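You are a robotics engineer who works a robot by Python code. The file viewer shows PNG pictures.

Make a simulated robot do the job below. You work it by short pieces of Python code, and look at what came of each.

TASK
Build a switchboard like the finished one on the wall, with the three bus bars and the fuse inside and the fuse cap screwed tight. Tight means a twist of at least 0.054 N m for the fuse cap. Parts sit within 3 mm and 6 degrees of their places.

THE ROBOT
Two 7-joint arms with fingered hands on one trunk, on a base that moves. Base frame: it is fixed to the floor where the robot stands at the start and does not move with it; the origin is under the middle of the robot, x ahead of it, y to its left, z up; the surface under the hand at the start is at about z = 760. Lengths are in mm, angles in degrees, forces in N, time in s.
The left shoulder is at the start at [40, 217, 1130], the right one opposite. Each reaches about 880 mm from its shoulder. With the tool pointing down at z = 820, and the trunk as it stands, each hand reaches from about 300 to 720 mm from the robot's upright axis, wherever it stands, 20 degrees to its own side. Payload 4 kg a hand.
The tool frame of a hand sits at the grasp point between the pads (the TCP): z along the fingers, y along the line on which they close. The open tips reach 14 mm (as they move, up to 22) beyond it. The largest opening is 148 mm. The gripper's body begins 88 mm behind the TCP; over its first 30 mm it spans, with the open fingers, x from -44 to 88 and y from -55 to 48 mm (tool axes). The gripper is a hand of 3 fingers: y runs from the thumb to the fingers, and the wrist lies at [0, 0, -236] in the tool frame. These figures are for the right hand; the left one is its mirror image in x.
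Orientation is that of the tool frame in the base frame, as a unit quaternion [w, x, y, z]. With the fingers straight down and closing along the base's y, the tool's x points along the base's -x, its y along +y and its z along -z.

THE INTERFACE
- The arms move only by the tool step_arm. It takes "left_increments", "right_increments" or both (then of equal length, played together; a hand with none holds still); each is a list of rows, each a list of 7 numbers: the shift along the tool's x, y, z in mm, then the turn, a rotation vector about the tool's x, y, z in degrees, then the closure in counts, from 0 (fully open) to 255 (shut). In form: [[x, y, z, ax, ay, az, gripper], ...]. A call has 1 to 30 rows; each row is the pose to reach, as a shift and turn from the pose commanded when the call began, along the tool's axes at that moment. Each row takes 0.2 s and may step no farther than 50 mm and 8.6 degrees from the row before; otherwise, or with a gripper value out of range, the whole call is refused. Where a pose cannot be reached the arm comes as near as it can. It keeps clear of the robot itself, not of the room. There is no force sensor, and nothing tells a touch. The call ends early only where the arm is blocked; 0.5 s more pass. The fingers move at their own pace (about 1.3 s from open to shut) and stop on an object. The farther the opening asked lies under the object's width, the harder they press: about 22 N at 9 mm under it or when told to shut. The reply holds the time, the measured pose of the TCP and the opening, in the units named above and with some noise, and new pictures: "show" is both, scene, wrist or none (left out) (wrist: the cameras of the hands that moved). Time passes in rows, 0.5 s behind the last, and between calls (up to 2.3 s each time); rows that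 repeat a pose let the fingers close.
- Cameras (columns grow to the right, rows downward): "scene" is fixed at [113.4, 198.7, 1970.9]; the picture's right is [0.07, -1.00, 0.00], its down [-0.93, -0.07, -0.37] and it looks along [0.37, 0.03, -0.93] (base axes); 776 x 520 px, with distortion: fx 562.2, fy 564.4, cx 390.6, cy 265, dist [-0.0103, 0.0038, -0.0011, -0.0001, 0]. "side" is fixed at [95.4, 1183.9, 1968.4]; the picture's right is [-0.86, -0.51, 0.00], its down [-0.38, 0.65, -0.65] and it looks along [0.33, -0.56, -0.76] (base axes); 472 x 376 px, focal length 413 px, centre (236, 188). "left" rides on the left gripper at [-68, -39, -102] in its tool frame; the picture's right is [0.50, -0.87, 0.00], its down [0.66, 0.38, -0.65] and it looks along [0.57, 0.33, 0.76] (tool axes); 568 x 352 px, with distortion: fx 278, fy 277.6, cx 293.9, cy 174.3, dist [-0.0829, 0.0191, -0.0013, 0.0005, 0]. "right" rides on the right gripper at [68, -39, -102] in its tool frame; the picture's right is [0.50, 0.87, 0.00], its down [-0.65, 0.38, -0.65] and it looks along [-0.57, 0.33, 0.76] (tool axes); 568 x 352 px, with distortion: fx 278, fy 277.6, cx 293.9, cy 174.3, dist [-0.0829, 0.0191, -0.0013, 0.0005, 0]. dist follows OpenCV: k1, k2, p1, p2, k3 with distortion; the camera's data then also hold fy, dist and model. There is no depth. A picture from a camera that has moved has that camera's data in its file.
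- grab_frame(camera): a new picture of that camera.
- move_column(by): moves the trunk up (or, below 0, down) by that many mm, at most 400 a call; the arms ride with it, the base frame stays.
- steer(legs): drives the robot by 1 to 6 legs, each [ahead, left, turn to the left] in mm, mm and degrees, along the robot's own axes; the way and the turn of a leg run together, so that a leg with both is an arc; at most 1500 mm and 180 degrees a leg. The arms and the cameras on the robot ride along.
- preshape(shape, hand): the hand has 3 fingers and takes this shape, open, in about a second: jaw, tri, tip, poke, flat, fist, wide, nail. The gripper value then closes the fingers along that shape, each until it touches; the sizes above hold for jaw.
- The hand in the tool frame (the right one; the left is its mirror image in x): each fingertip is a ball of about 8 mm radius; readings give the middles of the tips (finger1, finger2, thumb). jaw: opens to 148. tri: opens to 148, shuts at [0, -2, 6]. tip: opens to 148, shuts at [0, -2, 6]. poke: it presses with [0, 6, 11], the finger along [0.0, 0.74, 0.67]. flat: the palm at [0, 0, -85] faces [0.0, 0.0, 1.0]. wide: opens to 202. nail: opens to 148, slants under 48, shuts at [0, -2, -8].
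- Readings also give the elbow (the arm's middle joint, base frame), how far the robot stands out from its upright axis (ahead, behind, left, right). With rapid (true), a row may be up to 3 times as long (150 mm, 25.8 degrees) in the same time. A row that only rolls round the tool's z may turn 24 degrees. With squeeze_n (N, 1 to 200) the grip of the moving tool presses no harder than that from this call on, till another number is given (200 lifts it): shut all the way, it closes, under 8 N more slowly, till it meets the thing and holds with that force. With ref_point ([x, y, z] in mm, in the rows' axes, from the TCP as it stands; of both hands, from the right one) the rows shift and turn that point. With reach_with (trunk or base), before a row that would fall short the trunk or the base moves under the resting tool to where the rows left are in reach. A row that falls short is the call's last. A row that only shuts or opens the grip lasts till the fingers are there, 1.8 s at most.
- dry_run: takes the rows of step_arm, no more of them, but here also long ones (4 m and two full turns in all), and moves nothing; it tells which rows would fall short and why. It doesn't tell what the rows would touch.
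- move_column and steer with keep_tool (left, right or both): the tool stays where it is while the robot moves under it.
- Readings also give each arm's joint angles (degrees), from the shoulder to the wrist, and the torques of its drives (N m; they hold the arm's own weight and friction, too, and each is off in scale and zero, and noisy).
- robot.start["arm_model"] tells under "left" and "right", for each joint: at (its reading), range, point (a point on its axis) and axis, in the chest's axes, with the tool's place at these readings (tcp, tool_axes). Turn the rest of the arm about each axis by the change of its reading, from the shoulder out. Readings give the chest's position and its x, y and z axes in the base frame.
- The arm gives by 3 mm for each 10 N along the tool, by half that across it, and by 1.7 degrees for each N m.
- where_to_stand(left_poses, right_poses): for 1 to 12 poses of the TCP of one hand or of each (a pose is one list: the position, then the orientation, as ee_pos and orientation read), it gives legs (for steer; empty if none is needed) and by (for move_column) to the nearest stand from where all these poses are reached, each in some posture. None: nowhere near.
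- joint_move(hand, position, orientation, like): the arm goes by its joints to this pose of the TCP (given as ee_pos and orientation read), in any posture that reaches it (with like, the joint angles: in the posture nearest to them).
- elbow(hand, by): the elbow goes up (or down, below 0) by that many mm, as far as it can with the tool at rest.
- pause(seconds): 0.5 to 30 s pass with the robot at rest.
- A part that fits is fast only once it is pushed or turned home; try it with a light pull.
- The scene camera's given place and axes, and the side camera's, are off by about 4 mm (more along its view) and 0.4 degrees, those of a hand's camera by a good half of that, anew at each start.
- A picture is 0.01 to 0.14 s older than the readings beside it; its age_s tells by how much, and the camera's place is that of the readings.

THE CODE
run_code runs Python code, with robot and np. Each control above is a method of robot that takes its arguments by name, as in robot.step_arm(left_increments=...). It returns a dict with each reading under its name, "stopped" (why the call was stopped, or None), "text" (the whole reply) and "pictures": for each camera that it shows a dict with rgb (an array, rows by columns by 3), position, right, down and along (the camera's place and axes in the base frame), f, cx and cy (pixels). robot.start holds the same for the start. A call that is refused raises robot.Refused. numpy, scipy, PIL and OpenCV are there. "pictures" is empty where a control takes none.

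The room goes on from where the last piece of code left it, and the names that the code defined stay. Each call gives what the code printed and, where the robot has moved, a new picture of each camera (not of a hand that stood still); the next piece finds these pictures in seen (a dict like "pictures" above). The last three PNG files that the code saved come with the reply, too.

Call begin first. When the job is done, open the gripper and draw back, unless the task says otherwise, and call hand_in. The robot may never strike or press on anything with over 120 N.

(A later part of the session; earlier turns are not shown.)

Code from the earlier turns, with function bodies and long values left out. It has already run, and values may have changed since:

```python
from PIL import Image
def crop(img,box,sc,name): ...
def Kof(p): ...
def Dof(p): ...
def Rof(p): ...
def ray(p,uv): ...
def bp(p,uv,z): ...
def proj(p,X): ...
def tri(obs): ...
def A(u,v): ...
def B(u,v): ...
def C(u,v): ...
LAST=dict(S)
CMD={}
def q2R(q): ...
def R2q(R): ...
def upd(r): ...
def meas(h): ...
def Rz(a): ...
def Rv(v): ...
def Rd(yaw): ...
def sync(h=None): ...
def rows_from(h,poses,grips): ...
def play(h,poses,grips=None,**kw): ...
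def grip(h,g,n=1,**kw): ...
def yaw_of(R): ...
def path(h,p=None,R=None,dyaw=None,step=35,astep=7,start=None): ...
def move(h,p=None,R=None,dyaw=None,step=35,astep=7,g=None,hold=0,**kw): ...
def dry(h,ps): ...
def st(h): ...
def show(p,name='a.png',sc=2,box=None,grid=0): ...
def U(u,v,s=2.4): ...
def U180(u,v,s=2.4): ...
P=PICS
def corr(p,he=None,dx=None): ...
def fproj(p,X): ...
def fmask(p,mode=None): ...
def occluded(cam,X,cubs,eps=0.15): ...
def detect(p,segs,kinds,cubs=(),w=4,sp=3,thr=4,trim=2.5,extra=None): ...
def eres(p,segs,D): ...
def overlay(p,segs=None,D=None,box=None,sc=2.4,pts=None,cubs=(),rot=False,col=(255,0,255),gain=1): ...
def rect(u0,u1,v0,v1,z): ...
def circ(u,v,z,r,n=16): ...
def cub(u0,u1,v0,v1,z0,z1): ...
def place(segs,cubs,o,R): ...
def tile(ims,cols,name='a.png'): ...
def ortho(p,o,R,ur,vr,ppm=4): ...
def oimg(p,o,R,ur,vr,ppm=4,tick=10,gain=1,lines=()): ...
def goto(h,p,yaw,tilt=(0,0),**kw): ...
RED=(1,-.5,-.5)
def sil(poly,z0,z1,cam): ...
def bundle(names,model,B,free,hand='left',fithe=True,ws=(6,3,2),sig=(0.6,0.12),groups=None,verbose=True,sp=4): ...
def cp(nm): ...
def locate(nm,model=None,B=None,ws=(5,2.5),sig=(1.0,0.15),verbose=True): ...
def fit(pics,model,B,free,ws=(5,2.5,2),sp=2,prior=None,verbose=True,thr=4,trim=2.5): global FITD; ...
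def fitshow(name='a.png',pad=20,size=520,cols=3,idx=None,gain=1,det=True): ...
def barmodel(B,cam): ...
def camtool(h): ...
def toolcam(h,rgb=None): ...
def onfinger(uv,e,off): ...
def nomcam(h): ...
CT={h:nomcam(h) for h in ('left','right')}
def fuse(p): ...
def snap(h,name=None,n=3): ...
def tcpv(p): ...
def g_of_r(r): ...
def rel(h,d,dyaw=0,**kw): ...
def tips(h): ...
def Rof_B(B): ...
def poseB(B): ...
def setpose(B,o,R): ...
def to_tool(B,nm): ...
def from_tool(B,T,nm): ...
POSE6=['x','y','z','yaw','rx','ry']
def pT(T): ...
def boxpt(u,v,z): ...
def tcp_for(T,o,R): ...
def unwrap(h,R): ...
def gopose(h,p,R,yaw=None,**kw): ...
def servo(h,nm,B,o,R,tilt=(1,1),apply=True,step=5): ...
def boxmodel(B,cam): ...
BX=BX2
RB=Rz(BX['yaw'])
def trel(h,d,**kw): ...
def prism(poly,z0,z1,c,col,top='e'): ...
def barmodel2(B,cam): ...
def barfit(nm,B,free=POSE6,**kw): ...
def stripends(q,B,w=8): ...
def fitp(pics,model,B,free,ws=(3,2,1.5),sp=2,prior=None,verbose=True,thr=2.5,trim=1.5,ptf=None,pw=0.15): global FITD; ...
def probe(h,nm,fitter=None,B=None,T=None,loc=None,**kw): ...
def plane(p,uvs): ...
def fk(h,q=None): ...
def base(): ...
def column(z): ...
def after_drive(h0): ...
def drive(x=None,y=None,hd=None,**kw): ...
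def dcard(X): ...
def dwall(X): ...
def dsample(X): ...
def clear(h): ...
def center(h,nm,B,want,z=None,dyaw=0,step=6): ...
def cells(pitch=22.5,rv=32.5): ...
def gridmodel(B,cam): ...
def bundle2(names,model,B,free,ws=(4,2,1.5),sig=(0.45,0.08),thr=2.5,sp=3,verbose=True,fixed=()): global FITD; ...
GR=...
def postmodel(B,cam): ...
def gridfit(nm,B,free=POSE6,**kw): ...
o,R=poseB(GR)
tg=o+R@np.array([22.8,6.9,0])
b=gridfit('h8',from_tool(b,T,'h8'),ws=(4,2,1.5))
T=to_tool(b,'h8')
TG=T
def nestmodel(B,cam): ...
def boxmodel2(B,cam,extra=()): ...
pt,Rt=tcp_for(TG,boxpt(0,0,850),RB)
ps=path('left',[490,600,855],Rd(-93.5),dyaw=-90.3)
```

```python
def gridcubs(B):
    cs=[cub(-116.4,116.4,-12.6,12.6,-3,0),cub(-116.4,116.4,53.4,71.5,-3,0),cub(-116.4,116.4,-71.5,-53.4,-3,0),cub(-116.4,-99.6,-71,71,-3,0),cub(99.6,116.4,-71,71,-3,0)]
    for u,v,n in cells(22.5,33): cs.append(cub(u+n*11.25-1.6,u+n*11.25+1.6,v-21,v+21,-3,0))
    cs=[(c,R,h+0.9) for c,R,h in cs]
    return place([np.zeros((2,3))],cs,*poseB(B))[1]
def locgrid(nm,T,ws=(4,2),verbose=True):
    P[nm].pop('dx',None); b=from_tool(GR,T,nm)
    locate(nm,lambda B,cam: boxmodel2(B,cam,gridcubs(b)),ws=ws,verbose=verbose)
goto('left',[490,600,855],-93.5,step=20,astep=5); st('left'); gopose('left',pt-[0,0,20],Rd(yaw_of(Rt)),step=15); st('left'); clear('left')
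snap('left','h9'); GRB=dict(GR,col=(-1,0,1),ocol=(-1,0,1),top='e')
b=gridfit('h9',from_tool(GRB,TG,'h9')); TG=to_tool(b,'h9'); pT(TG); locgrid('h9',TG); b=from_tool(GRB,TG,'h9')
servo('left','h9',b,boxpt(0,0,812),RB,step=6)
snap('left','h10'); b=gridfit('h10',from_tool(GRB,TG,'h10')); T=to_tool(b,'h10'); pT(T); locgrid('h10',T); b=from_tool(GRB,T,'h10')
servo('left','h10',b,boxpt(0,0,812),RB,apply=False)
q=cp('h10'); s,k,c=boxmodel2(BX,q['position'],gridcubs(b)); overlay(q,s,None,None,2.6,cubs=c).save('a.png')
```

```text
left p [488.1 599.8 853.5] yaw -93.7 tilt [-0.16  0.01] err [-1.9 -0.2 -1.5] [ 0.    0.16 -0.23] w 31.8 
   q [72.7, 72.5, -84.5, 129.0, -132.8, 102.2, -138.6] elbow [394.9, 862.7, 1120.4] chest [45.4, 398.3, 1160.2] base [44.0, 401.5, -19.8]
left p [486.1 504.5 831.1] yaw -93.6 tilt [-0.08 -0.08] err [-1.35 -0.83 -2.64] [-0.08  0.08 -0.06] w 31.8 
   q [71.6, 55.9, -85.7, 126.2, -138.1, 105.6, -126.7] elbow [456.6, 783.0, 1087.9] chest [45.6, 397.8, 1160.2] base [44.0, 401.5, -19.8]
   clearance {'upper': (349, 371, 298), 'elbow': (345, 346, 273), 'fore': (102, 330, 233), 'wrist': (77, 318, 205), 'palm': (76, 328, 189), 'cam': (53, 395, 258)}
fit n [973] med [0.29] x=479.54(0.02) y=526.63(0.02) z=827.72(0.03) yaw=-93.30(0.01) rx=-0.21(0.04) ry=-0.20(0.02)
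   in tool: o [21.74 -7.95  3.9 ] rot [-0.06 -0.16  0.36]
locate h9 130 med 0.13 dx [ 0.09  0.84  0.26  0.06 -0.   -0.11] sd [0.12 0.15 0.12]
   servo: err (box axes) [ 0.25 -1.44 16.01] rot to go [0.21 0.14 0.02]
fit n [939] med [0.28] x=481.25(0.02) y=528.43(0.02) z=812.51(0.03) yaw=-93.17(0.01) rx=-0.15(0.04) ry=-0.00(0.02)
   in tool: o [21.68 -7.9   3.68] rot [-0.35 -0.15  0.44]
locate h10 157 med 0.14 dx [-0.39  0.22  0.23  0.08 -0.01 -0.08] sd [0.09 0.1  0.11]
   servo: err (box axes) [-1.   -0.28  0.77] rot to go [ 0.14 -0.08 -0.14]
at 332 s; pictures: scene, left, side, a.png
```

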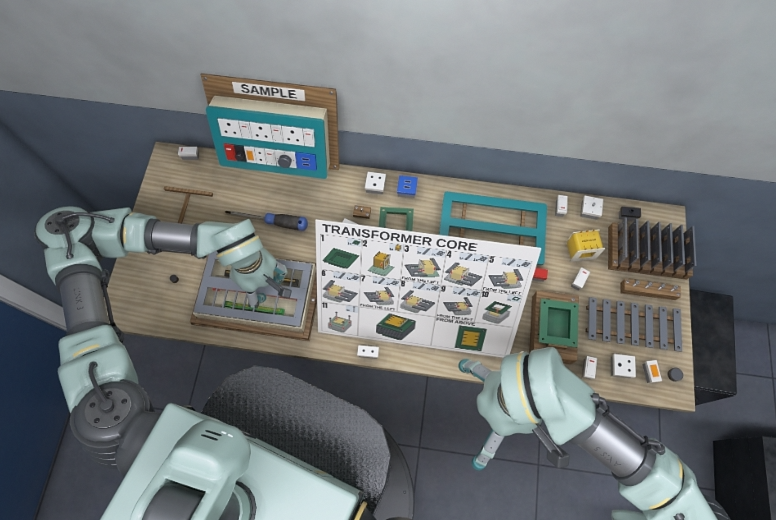

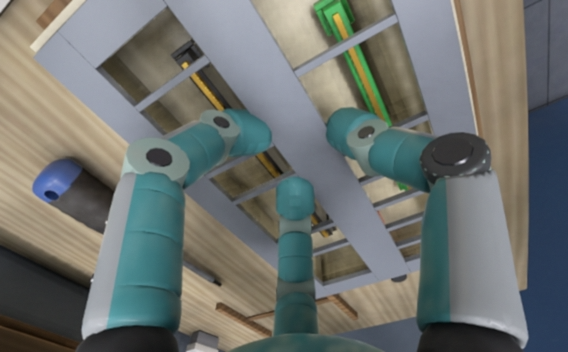

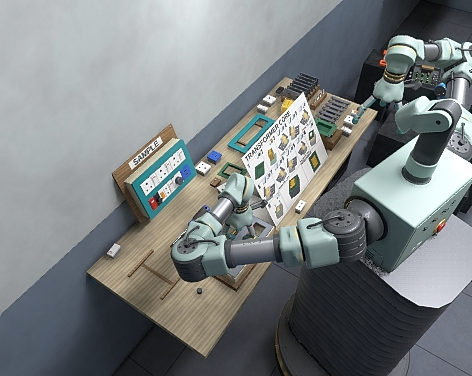

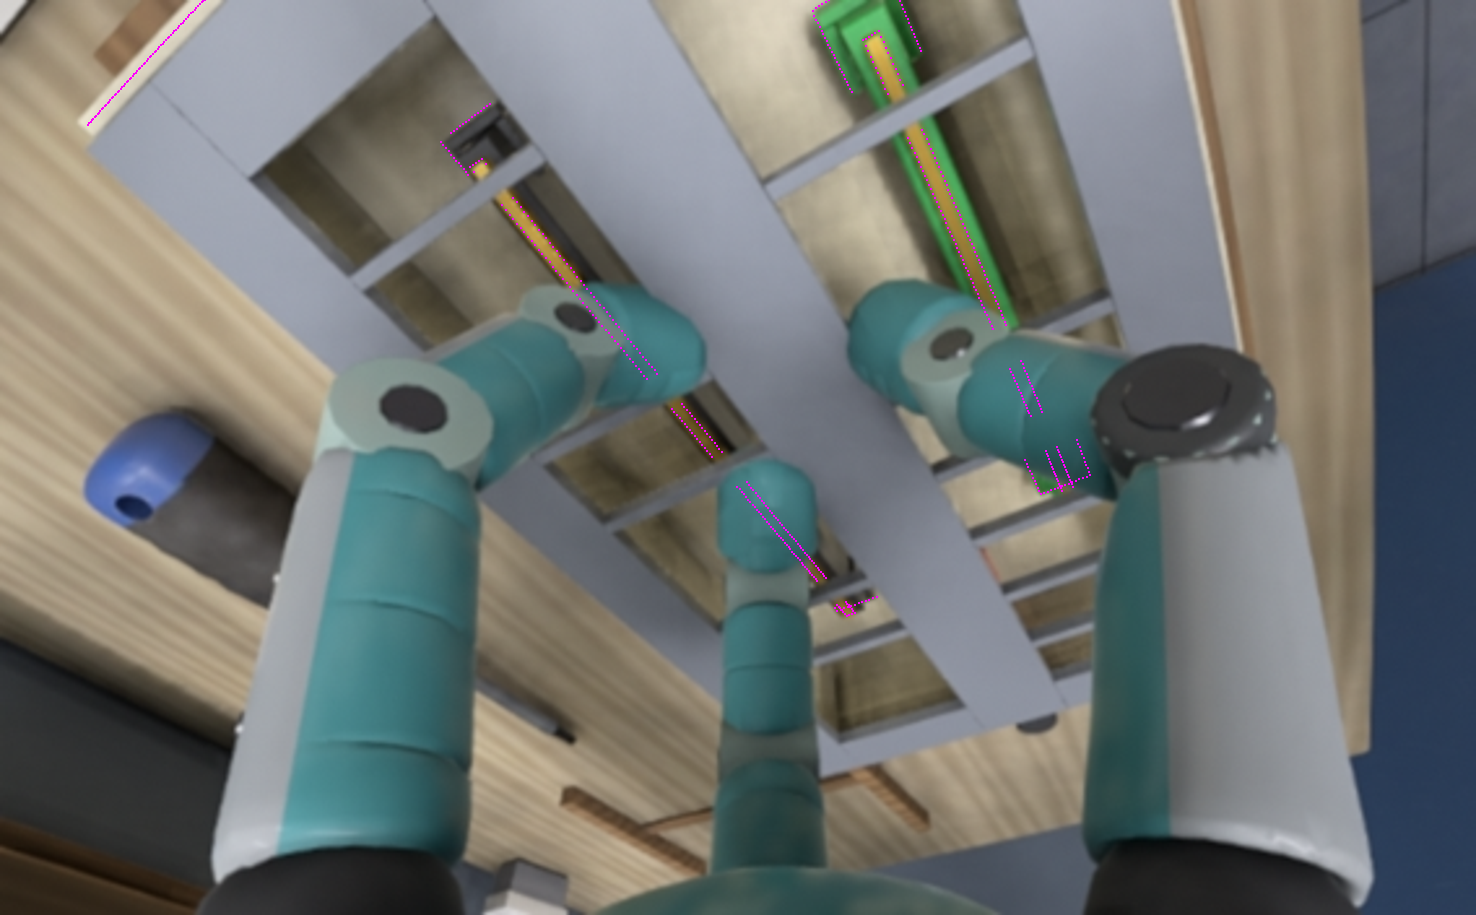

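```python
b=gridfit('h10',dict(b,t=3),POSE6+['t']); GRB['t']=b['t']; T=to_tool(b,'h10'); pT(T)
def gprobe(nm,T):
    snap('left',nm); b=gridfit(nm,from_tool(GRB,T,nm),verbose=False); T=to_tool(b,nm); locgrid(nm,T,ws=(3,2),verbose=False); b=from_tool(GRB,T,nm); c,R=tcpv(nm)
    print(nm,'vis-cmd',(c-CMD['left'][0])@RB,'grid(box)',(poseB(b)[0]-boxpt(0,0,0))@RB,'yaw %.2f rx %.2f ry %.2f'%(b['yaw']-BX['yaw'],b['rx'],b['ry']),'in tool',T[0]); return b,T
servo('left','h10',b,boxpt(0,0,810.5),RB); b,T=gprobe('h11',T)
servo('left','h11',b,boxpt(0,0,809.3),RB); b,T=gprobe('h12',T)
for i in range(3):
    rel('left',[0,0,-1.7],step=1); b,T=gprobe('h13%d'%i,T)
    if max(abs(b['rx']),abs(b['ry']))>0.8: break
show('h13%d'%i,'a.png',2.4)
```

```text
fit n [1005] med [0.27] x=480.87(0.02) y=528.68(0.02) z=812.70(0.03) yaw=-93.28(0.02) rx=-0.05(0.04) ry=0.07(0.02) t=3.26(0.05)
   in tool: o [21.69 -7.93  3.74] rot [-0.25 -0.15  0.41]
   servo: err (box axes) [-1.01 -0.31  2.2 ] rot to go [ 0.05 -0.07 -0.12]
h11 vis-cmd [-0.35 -0.86 -0.82] grid(box) [  0.53   0.84 810.86] yaw 0.11 rx 0.13 ry 0.13 in tool [21.75 -7.76  3.91]
   servo: err (box axes) [0.53 0.84 1.56] rot to go [-0.13 -0.13 -0.11]
h12 vis-cmd [-0.36 -0.2  -0.85] grid(box) [  0.02   0.62 809.35] yaw 0.10 rx 0.33 ry 0.20 in tool [21.73 -7.77  3.87]
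h130 vis-cmd [-0.72 -0.49 -0.87] grid(box) [ -0.27   0.35 807.7 ] yaw -0.16 rx 0.25 ry 0.07 in tool [21.66 -7.73  3.78]
h131 vis-cmd [-0.58 -0.19 -0.95] grid(box) [ -0.1    0.5  805.98] yaw -0.19 rx 0.18 ry 0.01 in tool [21.63 -7.91  3.72]
h132 vis-cmd [-0.2  -0.28  0.34] grid(box) [  0.25   0.49 805.8 ] yaw -0.18 rx 0.05 ry 0.04 in tool [21.66 -7.83  3.47]
at 338 s; pictures: scene, left, side, a.png
```

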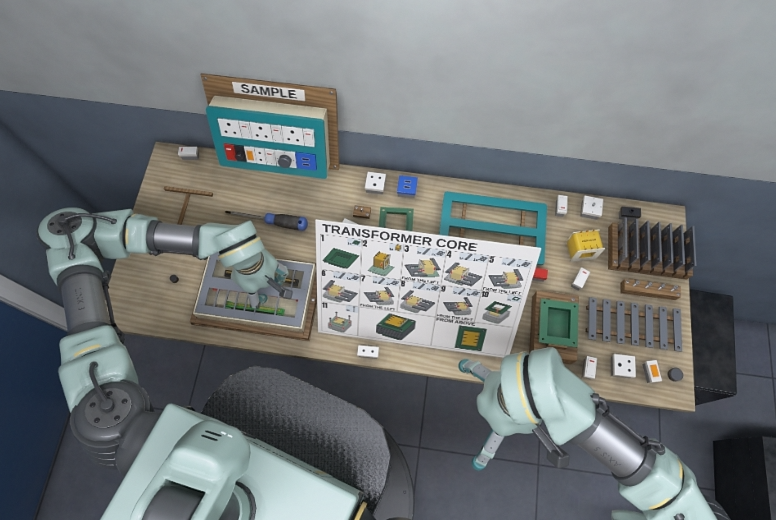

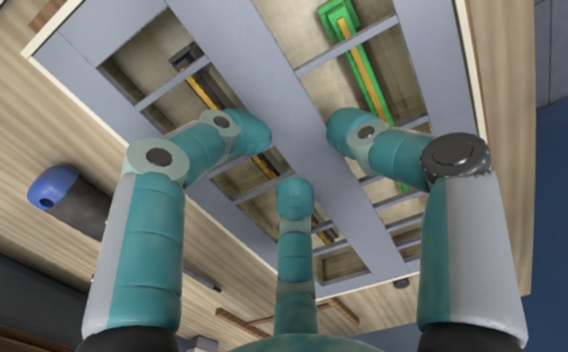

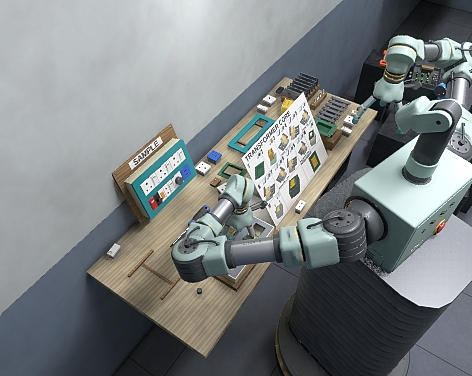

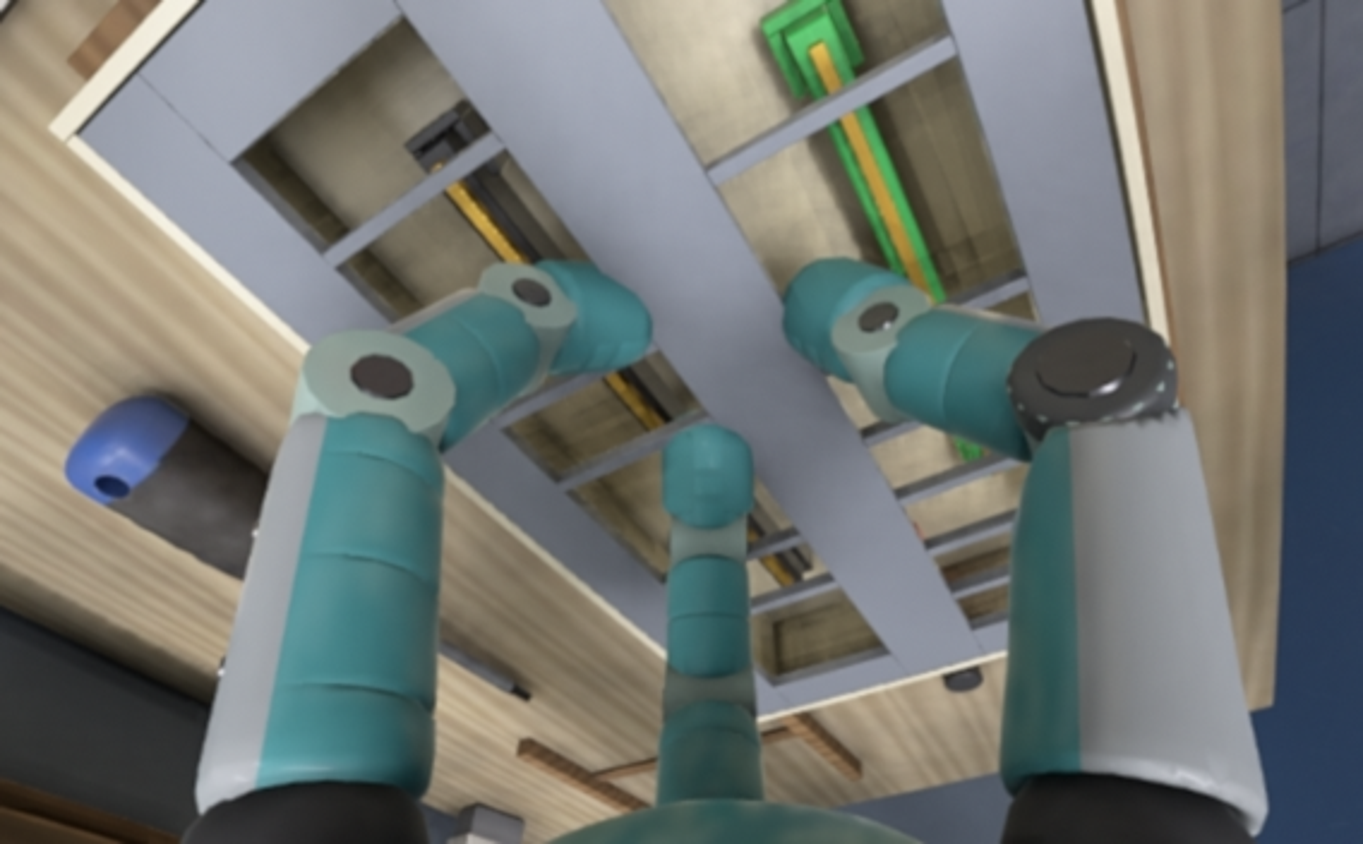

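```python
for i,dz in enumerate([-2,-2,5,2.5]):
    rel('left',[0,0,dz],step=1.5); b,T=gprobe('h14%d'%i,T)
```

```text
h140 vis-cmd [-0.32 -0.73  1.89] grid(box) [  0.12  -0.1  805.83] yaw -0.05 rx 0.09 ry -0.01 in tool [21.68 -7.93  2.96]
h141 vis-cmd [-0.16 -0.66  3.41] grid(box) [  0.15  -0.12 805.82] yaw -0.04 rx 0.11 ry -0.00 in tool [21.81 -8.02  2.46]
h142 vis-cmd [-0.37 -0.55 -0.75] grid(box) [  0.16  -0.13 805.82] yaw -0.02 rx 0.11 ry 0.00 in tool [21.6  -8.14  3.34]
h143 vis-cmd [-0.19 -0.18 -2.63] grid(box) [  0.22   0.3  806.03] yaw -0.16 rx -0.56 ry 0.06 in tool [21.69 -8.12  3.75]
at 343 s; pictures: scene, side
```

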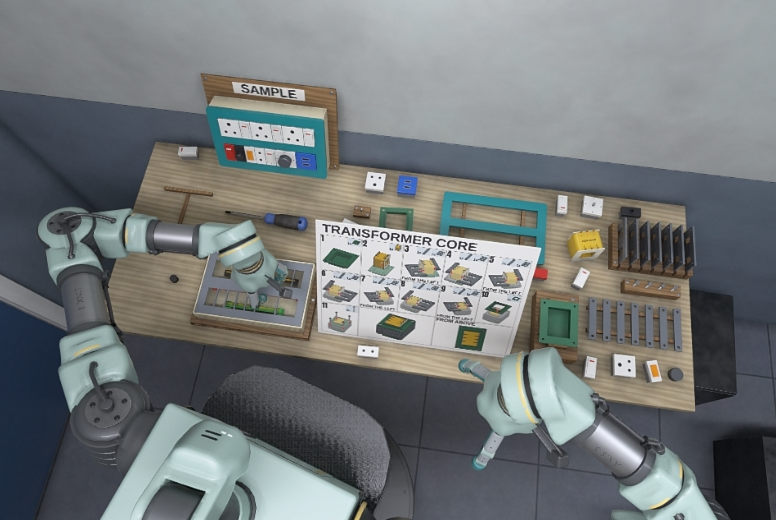

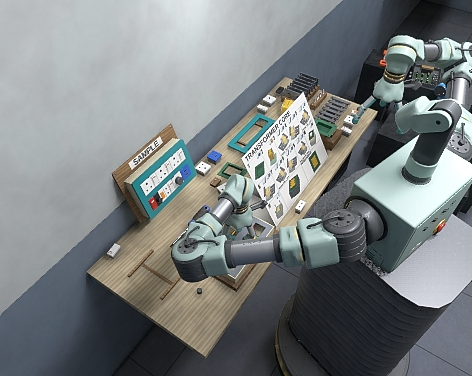

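```python
for n in ('h132','h140','h141','h142','h143'):
    p=P[n]; b=from_tool(GRB,T,n); print(n,'raw-cmd',p['tcp']-p['cmd'][0],'dx',p['dx'])
    locate(n,lambda B,cam: boxmodel2(B,cam,gridcubs(b)),ws=(3,2),sig=(3,2)); b=gridfit(n,from_tool(GRB,T,n),verbose=False); print('    ',(poseB(b)[0]-boxpt(0,0,0))@RB,'yaw %.2f rx %.2f ry %.2f'%(b['yaw']-BX['yaw'],b['rx'],b['ry']))
a=P['h142']['rgb'].astype(int); c=P['h143']['rgb'].astype(int)
Image.fromarray(np.clip(128+4*(c-a),0,255).astype(np.uint8)).resize((1136,704)).save('a.png')
```

```text
h132 raw-cmd [ 0.72 -0.97  0.59] dx [-0.99  1.18 -0.25  0.01 -0.1  -0.11]
locate h132 326 med 0.10 dx [-1.03  1.33 -0.28 -0.06 -0.15  0.01] sd [0.06 0.04 0.04]
     [  0.12   0.4  805.73] yaw -0.06 rx 0.10 ry -0.03
h140 raw-cmd [-0.44  0.59  1.74] dx [-0.28 -0.22  0.16  0.05 -0.19  0.02]
locate h140 330 med 0.11 dx [-0.34 -0.23  0.11  0.05 -0.28  0.04] sd [0.06 0.04 0.04]
     [  0.13  -0.17 805.77] yaw -0.04 rx 0.18 ry -0.00
h141 raw-cmd [-0.54  0.2   3.11] dx [-0.11 -0.    0.3   0.14 -0.15  0.08]
locate h141 325 med 0.12 dx [-0.16 -0.01  0.27  0.14 -0.21  0.09] sd [0.06 0.04 0.04]
     [  0.16  -0.17 805.78] yaw -0.03 rx 0.18 ry 0.00
h142 raw-cmd [ 0.1  -0.24 -0.86] dx [-0.62  0.64  0.11  0.09 -0.18  0.06]
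locate h142 319 med 0.12 dx [-0.68  0.64  0.07  0.09 -0.26  0.06] sd [0.06 0.04 0.04]
     [  0.16  -0.19 805.77] yaw -0.01 rx 0.19 ry 0.00
h143 raw-cmd [ 0.38 -0.77 -0.94] dx [-0.55  0.97 -1.69  0.1  -0.48 -0.06]
locate h143 309 med 0.09 dx [-1.06  1.11 -1.84 -0.03 -1.27  0.08] sd [0.06 0.04 0.05]
     [  0.14  -0.21 805.73] yaw -0.02 rx 0.23 ry -0.03
at 343 s; pictures: a.png
```

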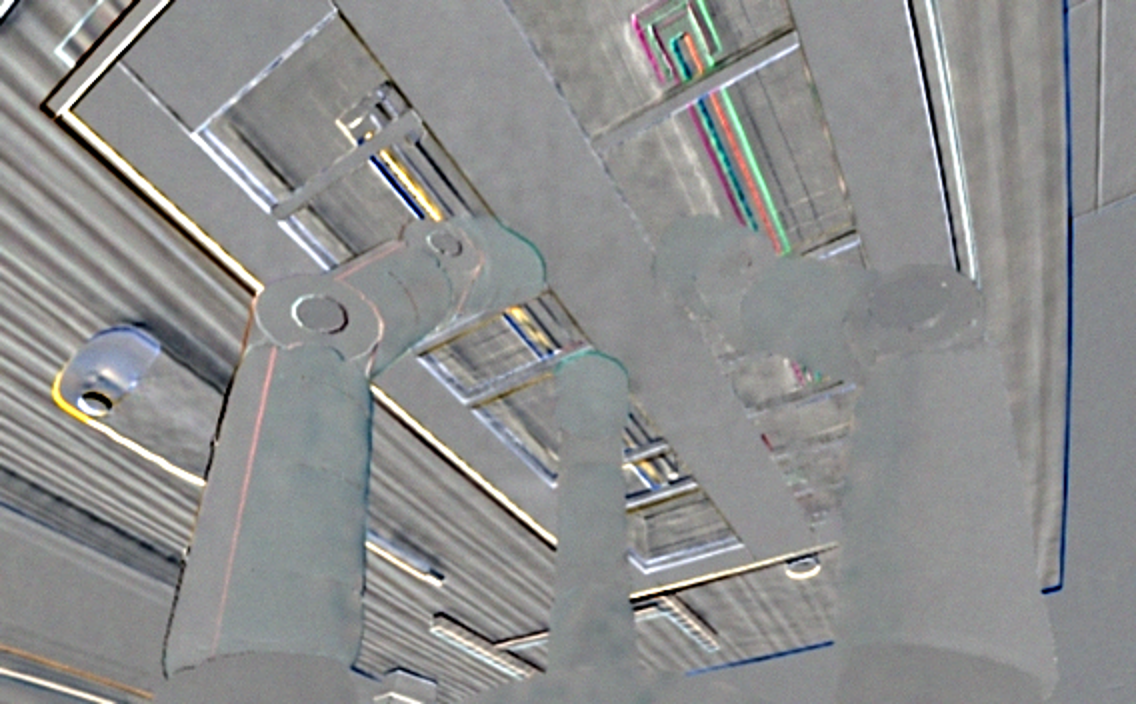

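```python
rel('left',[0,0,-3.2],step=1); tips('left'); grip('left',g_of_r(30),2); tips('left'); rel('left',[0,0,20],step=5); rel('left',[0,0,50],step=20)
goto('left',[500,540,890],26,g=0); snap('left','e1'); goto('left',[485,560,880],116); snap('left','e2'); goto('left',[455,535,890],206); snap('left','e3'); st('left')
FILLED={}
def boardmodel(B,cam,extra=()):
    G=dict(GRB,x=B['x'],y=B['y'],z=B['z'],yaw=B['yaw'],rx=0,ry=0,skip=list(FILLED)); G.update({k[2:]:B[k] for k in B if k.startswith('g_')})
    o,R=poseB(G); G['x'],G['y'],G['z']=o+R@np.array([B.get('gu',0),B.get('gv',0),B.get('gz',0)])
    s,k,_=gridmodel(G,cam); k[:8]=[None]*8
    rim=place(rect(-B['a'],B['a'],-B['b'],B['b'],0),[],o,R)[0]
    cs=[cub(u-n*11.25,u+n*11.25,v-22.5,v+22.5,0,FILLED[i]) for i,(u,v,n) in enumerate(cells(22.5,33)) if i in FILLED]
    cs=place([np.zeros((2,3))],[(c,R_,h+1) for c,R_,h in cs],o,R)[1]
    return np.r_[rim,s],['R']*4+k,list(cs)+list(extra)
BD=dict(BX,gu=0.,gv=0.,gz=0.,g_t=3.5,g_dv=3.2,g_hh=20.4,g_rv=33.,g_pitch=22.5)
BD=bundle2(['e1','e2','e3'],boardmodel,BD,['x','y','z','yaw','gu','gv','gz','g_t','g_dv','g_hh','g_rv','g_pitch'])
print({k:round(float(BX[k]),2) for k in ('x','y','z','yaw')})
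fitshow(idx=[2],size=1100,det=False)
```

```text
w 32.0 tips [[-18.3, 10.8, 6.5], [17.3, 10.1, 4.8], [0.1, -25.1, 4.4]] r [21.25 20.03 25.1 ] tcp-cmd [-0.15 -1.23 -0.82]
  w 41.8 tips [[-26.0, 14.2, 6.3], [25.6, 15.6, 6.1], [-0.4, -28.7, 6.2]] r [29.62 29.98 28.7 ] tcp-cmd [ 0.55 -0.13 -0.52]
left p [454.7 534.9 889.3] yaw -153.9 tilt [-0.22 -0.05] err [-0.3 -0.1 -0.7] [-0.05  0.22  0.13] w 147.6 
   q [52.5, 56.8, -50.3, 136.3, -152.5, 139.4, 153.6] elbow [428.2, 800.2, 1044.8] chest [44.2, 398.3, 1160.0] base [44.0, 401.5, -19.8]
bundle n [1175, 1172, 1266] med [0.14, 0.19, 0.17] x=481.09(0.26) y=527.36(0.27) z=805.79(0.26) yaw=-93.39(0.05) gu=0.01(0.04) gv=0.02(0.03) gz=-0.14(0.06) g_t=1.93(0.05) g_dv=3.17(0.02) g_hh=20.30(0.02) g_rv=33.05(0.02) g_pitch=22.50(0.01) max dx [0.45 0.28 0.54 0.13 0.1  0.06]
{'x': 481.12, 'y': 527.65, 'z': 805.88, 'yaw': -93.39}
at 360 s; pictures: scene, left, side, a.png
```

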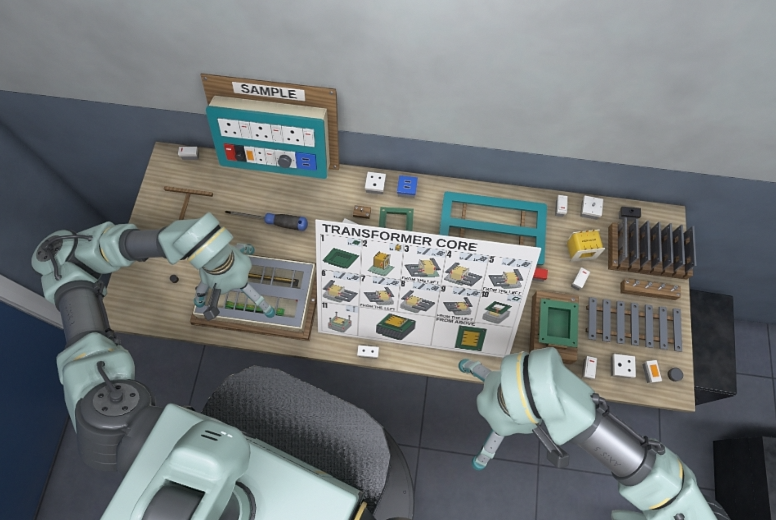

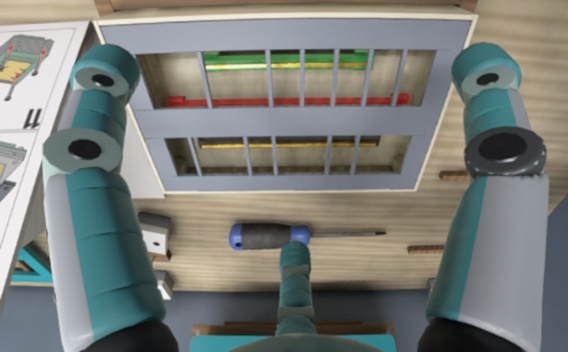

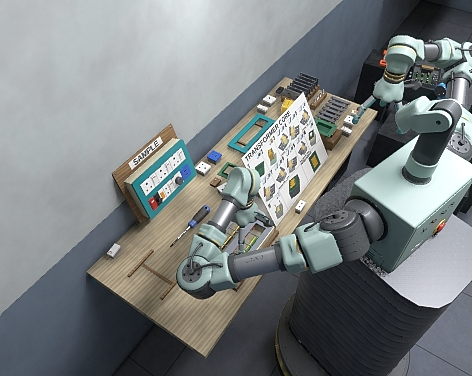

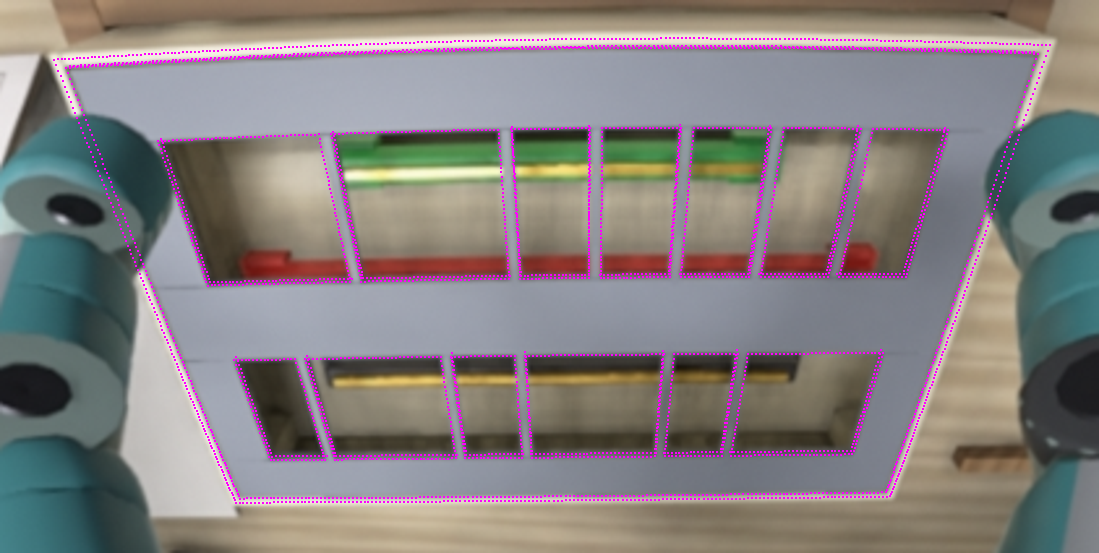

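```python
BD.update({k:BX[k] for k in ('x','y','z','yaw')},gu=0,gv=0,gz=-0.1,g_t=2.5); ZG=BX['z']-0.1
goto('left',[470,640,1000],150); drive(55,560,-20); drive(62,560,-42); st('left'); st('right')
goto('left',[640,780,950],180); clear('left')
for nm,p,y in [('s0',[750,770,860],210),('s1',[765,770,835],170),('s2',[760,745,835],250)]:
    r=goto('left',p,y); clear('left'); snap('left',nm)
st('left')
X=np.array([832,760,785.])
ims=[]
for n in ('s0','s1','s2'):
    uv=fproj(cp(n),X); ims.append(show(n,None,5,(int(uv[0])-60,int(uv[1])-50,int(uv[0])+60,int(uv[1])+50))); print(uv.astype(int)-[60,50])
tile(ims,3)
```

```text
base [ 52.5 558.  -20.2] edge gap 309.26000000000005
base [ 60.3 559.8 -41.9] edge gap 301.59680000000003
left p [551.2 621.  997.7] yaw 127.8 tilt [-0.36  0.05] err [0. 0. 0.] [0. 0. 0.] w 147.6 
   q [72.3, 78.1, -52.6, 131.7, -130.5, 136.5, 82.6] elbow [549.0, 887.2, 1148.1] chest [66.9, 558.2, 1160.1] base [60.3, 559.8, -41.9]
right p [ 100.4  159.1 1095.8] yaw -12.3 tilt [-0.1   0.13] err [0. 0. 0.] [0. 0. 0.] w 147.8 
   q [110.6, 62.3, -73.5, 135.3, -107.8, 135.0, 88.9] elbow [-127.2, 22.9, 1235.9] chest [66.9, 558.2, 1160.1] base [60.3, 559.8, -41.9]
   clearance {'upper': (412, 391, 439), 'elbow': (569, 366, 423), 'fore': (394, 195, 186), 'wrist': (366, 182, 151), 'palm': (364, 190, 138), 'cam': (423, 288, 243)}
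   clearance {'upper': (411, 318, 345), 'elbow': (488, 293, 320), 'fore': (399, 84, 87), 'wrist': (382, 72, 68), 'palm': (392, 81, 71), 'cam': (395, 187, 125)}
   clearance {'upper': (409, 309, 327), 'elbow': (472, 284, 302), 'fore': (402, 70, 79), 'wrist': (388, 57, 64), 'palm': (398, 66, 71), 'cam': (457, 157, 154)}
   clearance {'upper': (405, 302, 315), 'elbow': (462, 277, 290), 'fore': (376, 72, 54), 'wrist': (362, 60, 37), 'palm': (373, 69, 45), 'cam': (339, 154, 44)}
left p [758.7 744.  836.6] yaw -110.2 tilt [-0.13  0.19] err [-1.3 -1.   1.6] [ 0.19  0.13 -0.2 ] w 147.6 
   q [55.2, 81.0, -64.1, 82.1, -123.4, 96.8, 172.7] elbow [531.1, 904.9, 1118.2] chest [66.2, 558.0, 1157.8] base [60.3, 559.8, -41.9]
[222 132]
[282 129]
[187 138]
at 377 s; pictures: scene, right, left, side, a.png
```

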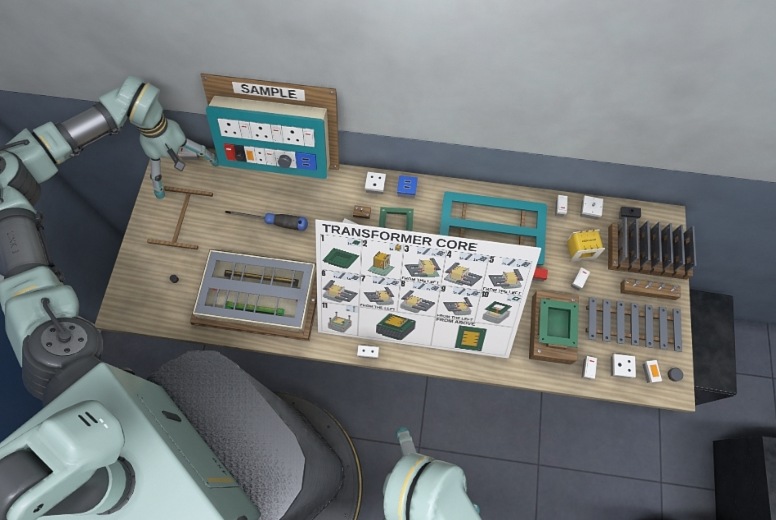

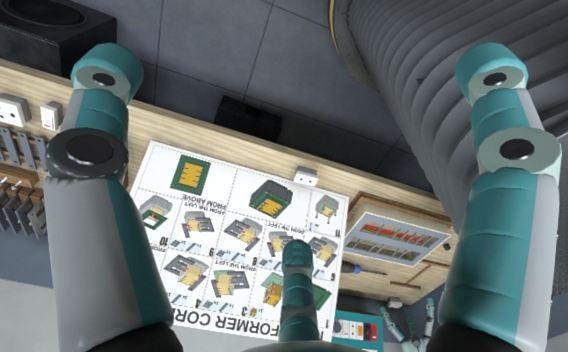

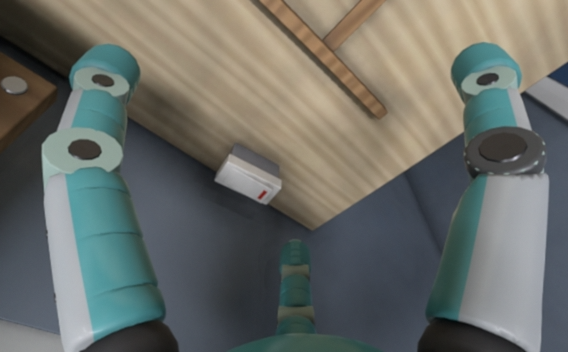

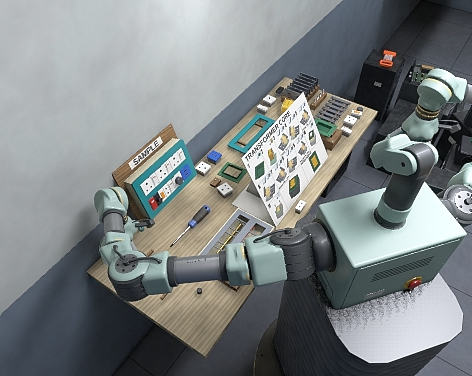

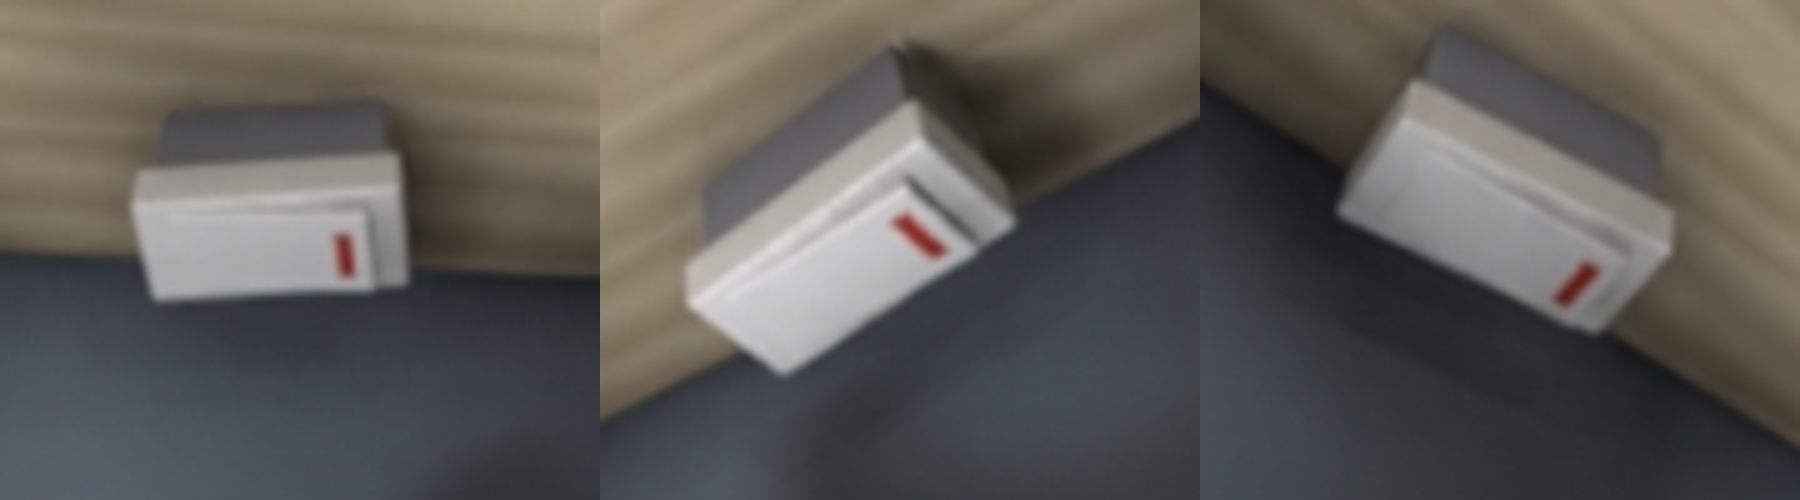

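```python
def Z(n,u,v,s=5,offs={'s0':(222,132,0),'s1':(282,129,600),'s2':(187,138,1200)}):
    a,b,c=offs[n]; return (cp(n),(a+(u-c+.5)/s-.5,b+(v+.5)/s-.5))
for nm,o in dict(topNL=[Z('s0',403,183),Z('s1',922,137),Z('s2',1671,245)],topNR=[Z('s0',132,203),Z('s1',688,298),Z('s2',1410,115)],topFR=[Z('s0',155,300),Z('s1',782,377),Z('s2',1338,213)],topFL=[Z('s0',408,286),Z('s1',1016,222),Z('s2',1598,334)],
   flNL=[Z('s0',400,152),Z('s1',912,100),Z('s2',1673,213)],flNR=[Z('s0',140,171),Z('s1',688,266),Z('s2',1417,80)],botNL=[Z('s0',385,98),Z('s1',896,47),Z('s2',1660,140)],botNR=[Z('s0',168,113),Z('s1',703,190),Z('s2',1445,27)],rockNL=[Z('s0',365,209),Z('s1',903,183),Z('s2',1630,258)]).items(): print(nm,*tri(o))
```

```text
topNL [811.32 776.1  790.03] [[-0.9, -0.1], [0.3, -0.9], [0.1, 0.8]]
topNR [814.24 733.11 790.8 ] [[0.2, -0.7], [-0.0, 0.2], [-0.4, 0.6]]
topFR [835.8  734.35 791.43] [[-0.4, -0.4], [0.1, -0.3], [-0.1, 0.7]]
topFL [832.19 777.94 791.38] [[-0.1, -0.7], [0.2, 0.3], [-0.1, 0.4]]
flNL [810.9  776.04 782.64] [[-0.6, 0.0], [0.4, -0.2], [0.2, 0.1]]
flNR [814.63 732.98 782.65] [[-0.3, -0.2], [-0.0, -0.4], [-0.2, 0.7]]
botNL [813.28 774.18 764.41] [[-0.1, 0.2], [-0.2, -0.6], [-0.2, 0.3]]
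botNR [815.95 735.5  765.12] [[-0.5, 0.2], [0.1, -0.5], [0.1, 0.2]]
rockNL [813.78 770.61 793.78] [[-0.2, 0.0], [0.0, -0.2], [0.0, 0.1]]
at 377 s; pictures: none, as the robot has not moved
```

```python
def rpoly(a,b): return [(-a,-b),(a,-b),(a,b),(-a,b)]
def verts(poly,z0,z1,c):
    """vertical edges: silhouettes run so that the material is on the left in the picture"""
    segs=[];kinds=[]; n=len(poly); vis=[]
    for i in range(n):
        a=np.array(poly[i]);d=np.array(poly[(i+1)%n])-a; vis.append((c[:2]-a)@np.array([d[1],-d[0]])>0)
    for i in range(n):
        segs.append(np.array([[*poly[i],z0],[*poly[i],z1]])); kinds.append('e' if (vis[i] or vis[i-1]) else None)
    return segs,kinds
def modmodel(B,cam):
    o,R=poseB(B); c=(cam-o)@R; n=B['n']; a=B['fa']+(n-1)*11.25; b=B['fb']; ba=B['ba']+(n-1)*11.25; bb=B['bb']; fh=B['fh']; H=B['H']
    segs,kinds=prism(rpoly(a,b),-fh,0,c,B.get('fcol','e'),'e')
    s,k=verts(rpoly(a,b),-fh,0,c); segs+=s; kinds+=k
    s=sil(rpoly(ba,bb),-H,-fh,c); segs+=s; kinds+=[('e' if x[0,2]==-H and B.get('body',1) else None) for x in s]
    s,k=verts(rpoly(ba,bb),-H,-fh,c); segs+=s; kinds+=k if B.get('body',1) else [None]*4
    cubs=[cub(-a,a,-b,b,-fh,0),cub(-ba,ba,-bb,bb,-H,-fh)]; t=B['type']
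    if t in ('switch','red'):
        sl=B['rs']; zz=lambda v: B['rz']+sl*v
        s=rect(-B['mw'],B['mw'],B['mv']-B['ml'],B['mv']+B['ml'],0)
        for e in s: e[:,2]=zz(e[:,1])+0.2
        segs+=s; kinds+=[RED if t=='switch' else (0,.5,.5)]*4
        cubs.append((np.array([0,0,B['rz']-2.]),Rv([np.degrees(sl),0,0]),np.array([8.6,18.3,2.3])))
    if t=='socket':
        for u,v,r in ((0,B['ev'],B['er']),(-B['pu'],B['pv'],B['pr']),(B['pu'],B['pv'],B['pr'])): segs+=circ(u,v,B['hz'],r,6); kinds+=['-']*6
    if t=='pin2':
        for v in (-B['pv'],B['pv']): segs+=circ(0,v,B['hz'],B['pr'],6); kinds+=['-']*6
    if t=='usb':
        for v in (-B['pv'],B['pv']): segs+=rect(-B['pu'],B['pu'],v-B['pr'],v+B['pr'],B['hz']); kinds+=[(1,0,0)]*4
    if t=='lamp':
        s,k=prism(rpoly(B['pu'],B['pv']),0,B['hz'],c,(.7,0,-.9),None); segs+=s; kinds+=k; cubs.append(cub(-B['pu'],B['pu'],-B['pv'],B['pv'],0,B['hz']))
    if t in ('fuse','reg') and B.get('br'):
        r=B['br']; cubs.append(cub(-r,r,-r,r,0,B['bz']))
    if t=='reg':
        for u,v in ((B['pv'],0),(-B['pv'],0),(0,B['pv']),(0,-B['pv'])): segs+=circ(u,v,0.2,1.0,4); kinds+=['-']*4
    segs,cubs=place(segs,cubs,o,R); return segs,kinds,cubs+list(B.get('occ',[]))
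def modfit(nm,B,free=POSE6,**kw):
    kw.setdefault('sp',1.5); kw.setdefault('trim',0); return fitp([nm] if isinstance(nm,str) else nm,modmodel,B,free,**kw)
MOD=dict(fa=10.9,fb=22.1,fh=8,H=26.5,ba=9.25,bb=19.7,rx=0,ry=0)
SW=dict(MOD,type='switch',n=1,rz=1.9,rs=0.1,mw=5,mv=12.3,ml=1.5,x=823.4,y=755.4,z=790.6,yaw=4.3)
SW=modfit(['s0','s1','s2'],SW,['x','y','z','yaw','mv','mw','ml'],ws=(3,2))
SW=bundle2(['s0','s1','s2','h3','h0'],modmodel,SW,['x','y','z','yaw','fa','fb','fh','H','ba','bb','mv','mw','ml','rz'],ws=(2,1.5),sp=1.5,fixed=('h3','h0'))
fitshow(idx=[0,1,2],size=500,pad=8)
```

```text
fit n [209, 249, 240] med [0.21, 0.2, 0.5] x=823.33(0.07) y=755.11(0.03) z=790.85(0.09) yaw=4.87(0.12) mv=12.13(0.08) mw=4.61(0.26) ml=1.53(0.07)
bundle n [163, 206, 188, 123, 44] med [0.09, 0.13, 0.12, 0.13, 0.08] x=824.40(0.52) y=755.08(0.11) z=789.54(0.33) yaw=4.82(0.13) fa=11.25(0.05) fb=22.22(0.07) fh=8.16(0.08) H=28.24(0.20) ba=8.95(0.15) bb=19.90(0.08) mv=12.33(0.11) mw=4.65(10.00) ml=1.53(0.09) rz=2.45(0.27) max dx [0.91 0.61 0.23 0.02 0.08 0.06]
at 377 s; pictures: a.png
```

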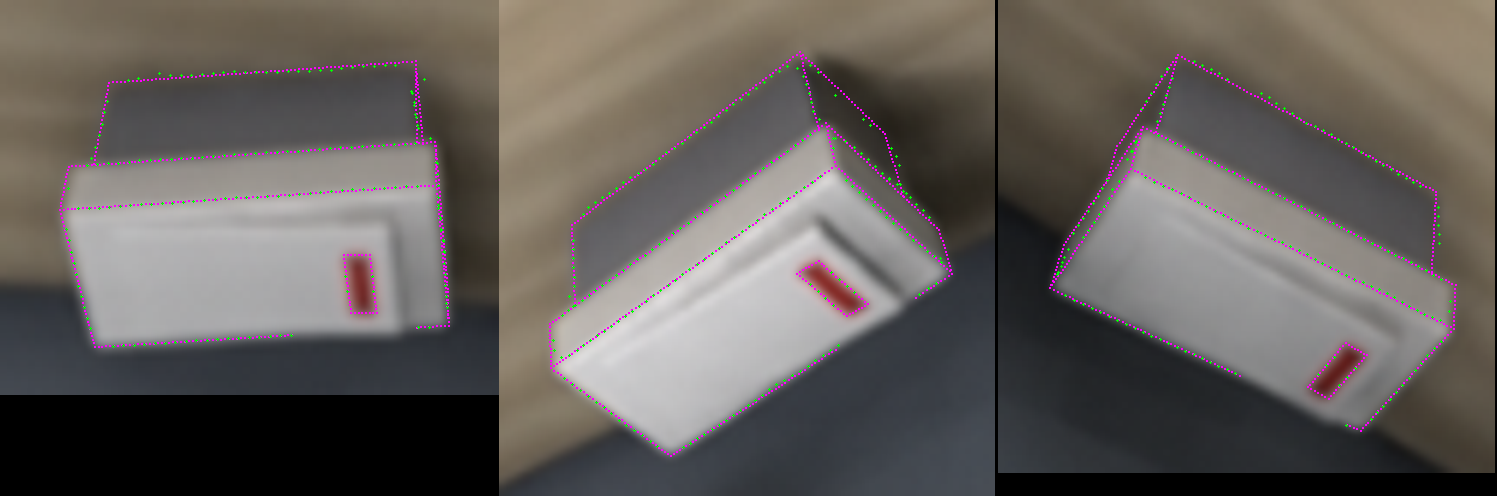

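```python
c,R=meas('left'); ims=[]
for cam,box in (('scene',(60,50,230,220)),('side',(70,170,190,290))):
    p=snap(cam,cam+'_w'); s=[]
    for dz,r in ((236,62),(181,50),(110,50)):
        X=c-R[:,2]*dz; d=X-p['position']; d/=np.linalg.norm(d); a=np.cross(d,[0,0,1.]); a/=np.linalg.norm(a); b_=np.cross(d,a)
        pts_=X+r*(np.outer(np.cos(np.linspace(0,6.284,25)),a)+np.outer(np.sin(np.linspace(0,6.284,25)),b_)); s+=[pts_[i:i+2] for i in range(24)]
    ims.append(overlay(p,np.array(s),None,box,750/(box[2]-box[0]),pts=[c-R[:,2]*236,c]))
tile(ims,2)
```

```text
at 378 s; pictures: scene, side, a.png
```

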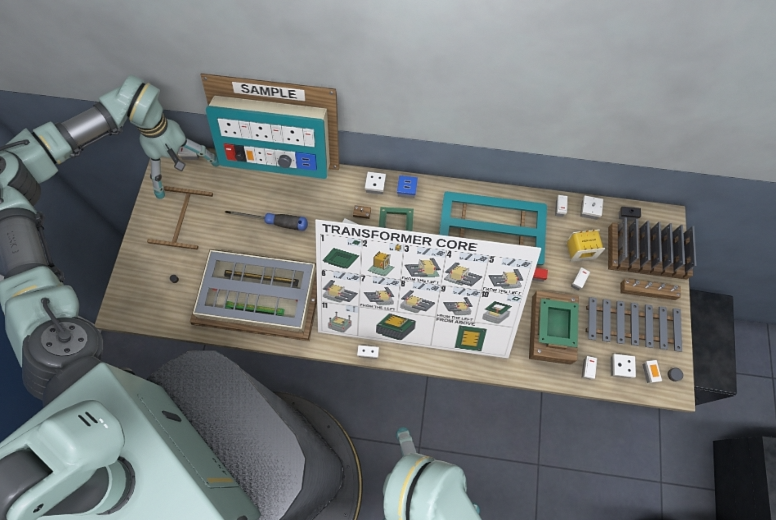

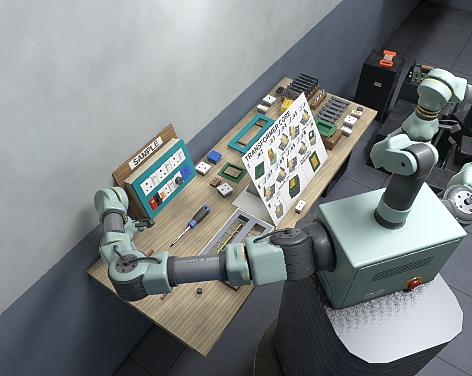

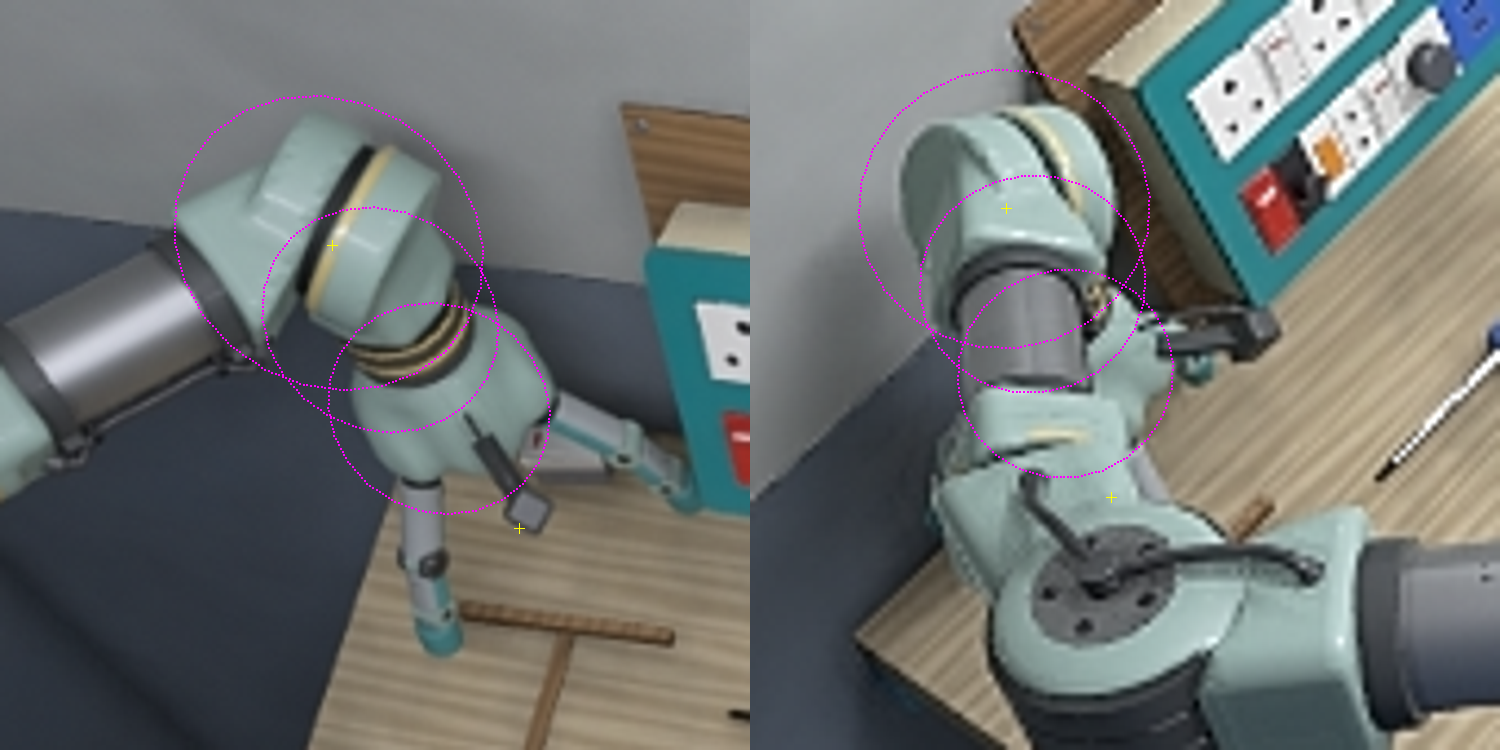

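```python
def clear(h):
    k=fk(h); c,R=meas(h); k=k+(c-k[7])*np.array([0,0,0,.3,.7,1,1,1])[:,None]; t=np.linspace(0,1,15)[:,None]
    parts={'upper':(k[1]+t*(k[3]-k[1]),55),'elbow':(k[3:4],80),'fore':(k[3]+t*(k[5]-k[3]),45),'wrist':(k[5:7],50),'palm':(c-R[:,2]*(88+t*60),50),'cam':((c+R@CT[h][0])[None],20)}
    out=[]
    for ob,f in (('card',dcard),('wall',dwall),('sample',dsample)):
        d={n:f(X).min()-r for n,(X,r) in parts.items()}; n=min(d,key=d.get); out.append('%s %d (%s)'%(ob,d[n],n))
    print('   clearance:',', '.join(out),'q',LAST[h+'_joint angles'])
SW.update(z=790.6,x=823.5,H=27.3,ba=9.2,fa=11.1,rz=2.2,mw=4.6)
goto('left',[680,790,900],200,g=g_of_r(30)); goto('left',[700,790,880],-85.2); clear('left')
o,R=poseB(SW); ax=R[:,1]; Rg=Rv(-5*ax)@Rd(SW['yaw']-90); print(Rg[:,2])
tg=o-[0,0,4]-Rg@np.array([0,-7.8,6]); print(tg)
ps=path('left',tg+[-25,0,35],Rg); print(dry('left',ps+path('left',tg,Rg,start=ps[-1])))
```

```text
clearance: card 349 (cam), wall 134 (palm), sample 100 (cam) q [32.8, 96.8, -48.1, 97.9, -111.8, 88.0, -156.0]
[ 0.09  0.01 -1.  ]
[830.72 755.69 793.26]
every row is in reach
left fingertips at the last pose, as now bent (base frame): [[848.0, 731.0, 790.0], [844.0, 782.0, 790.0], [802.0, 753.0, 786.0]]
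at 390 s; pictures: scene, left, side
```

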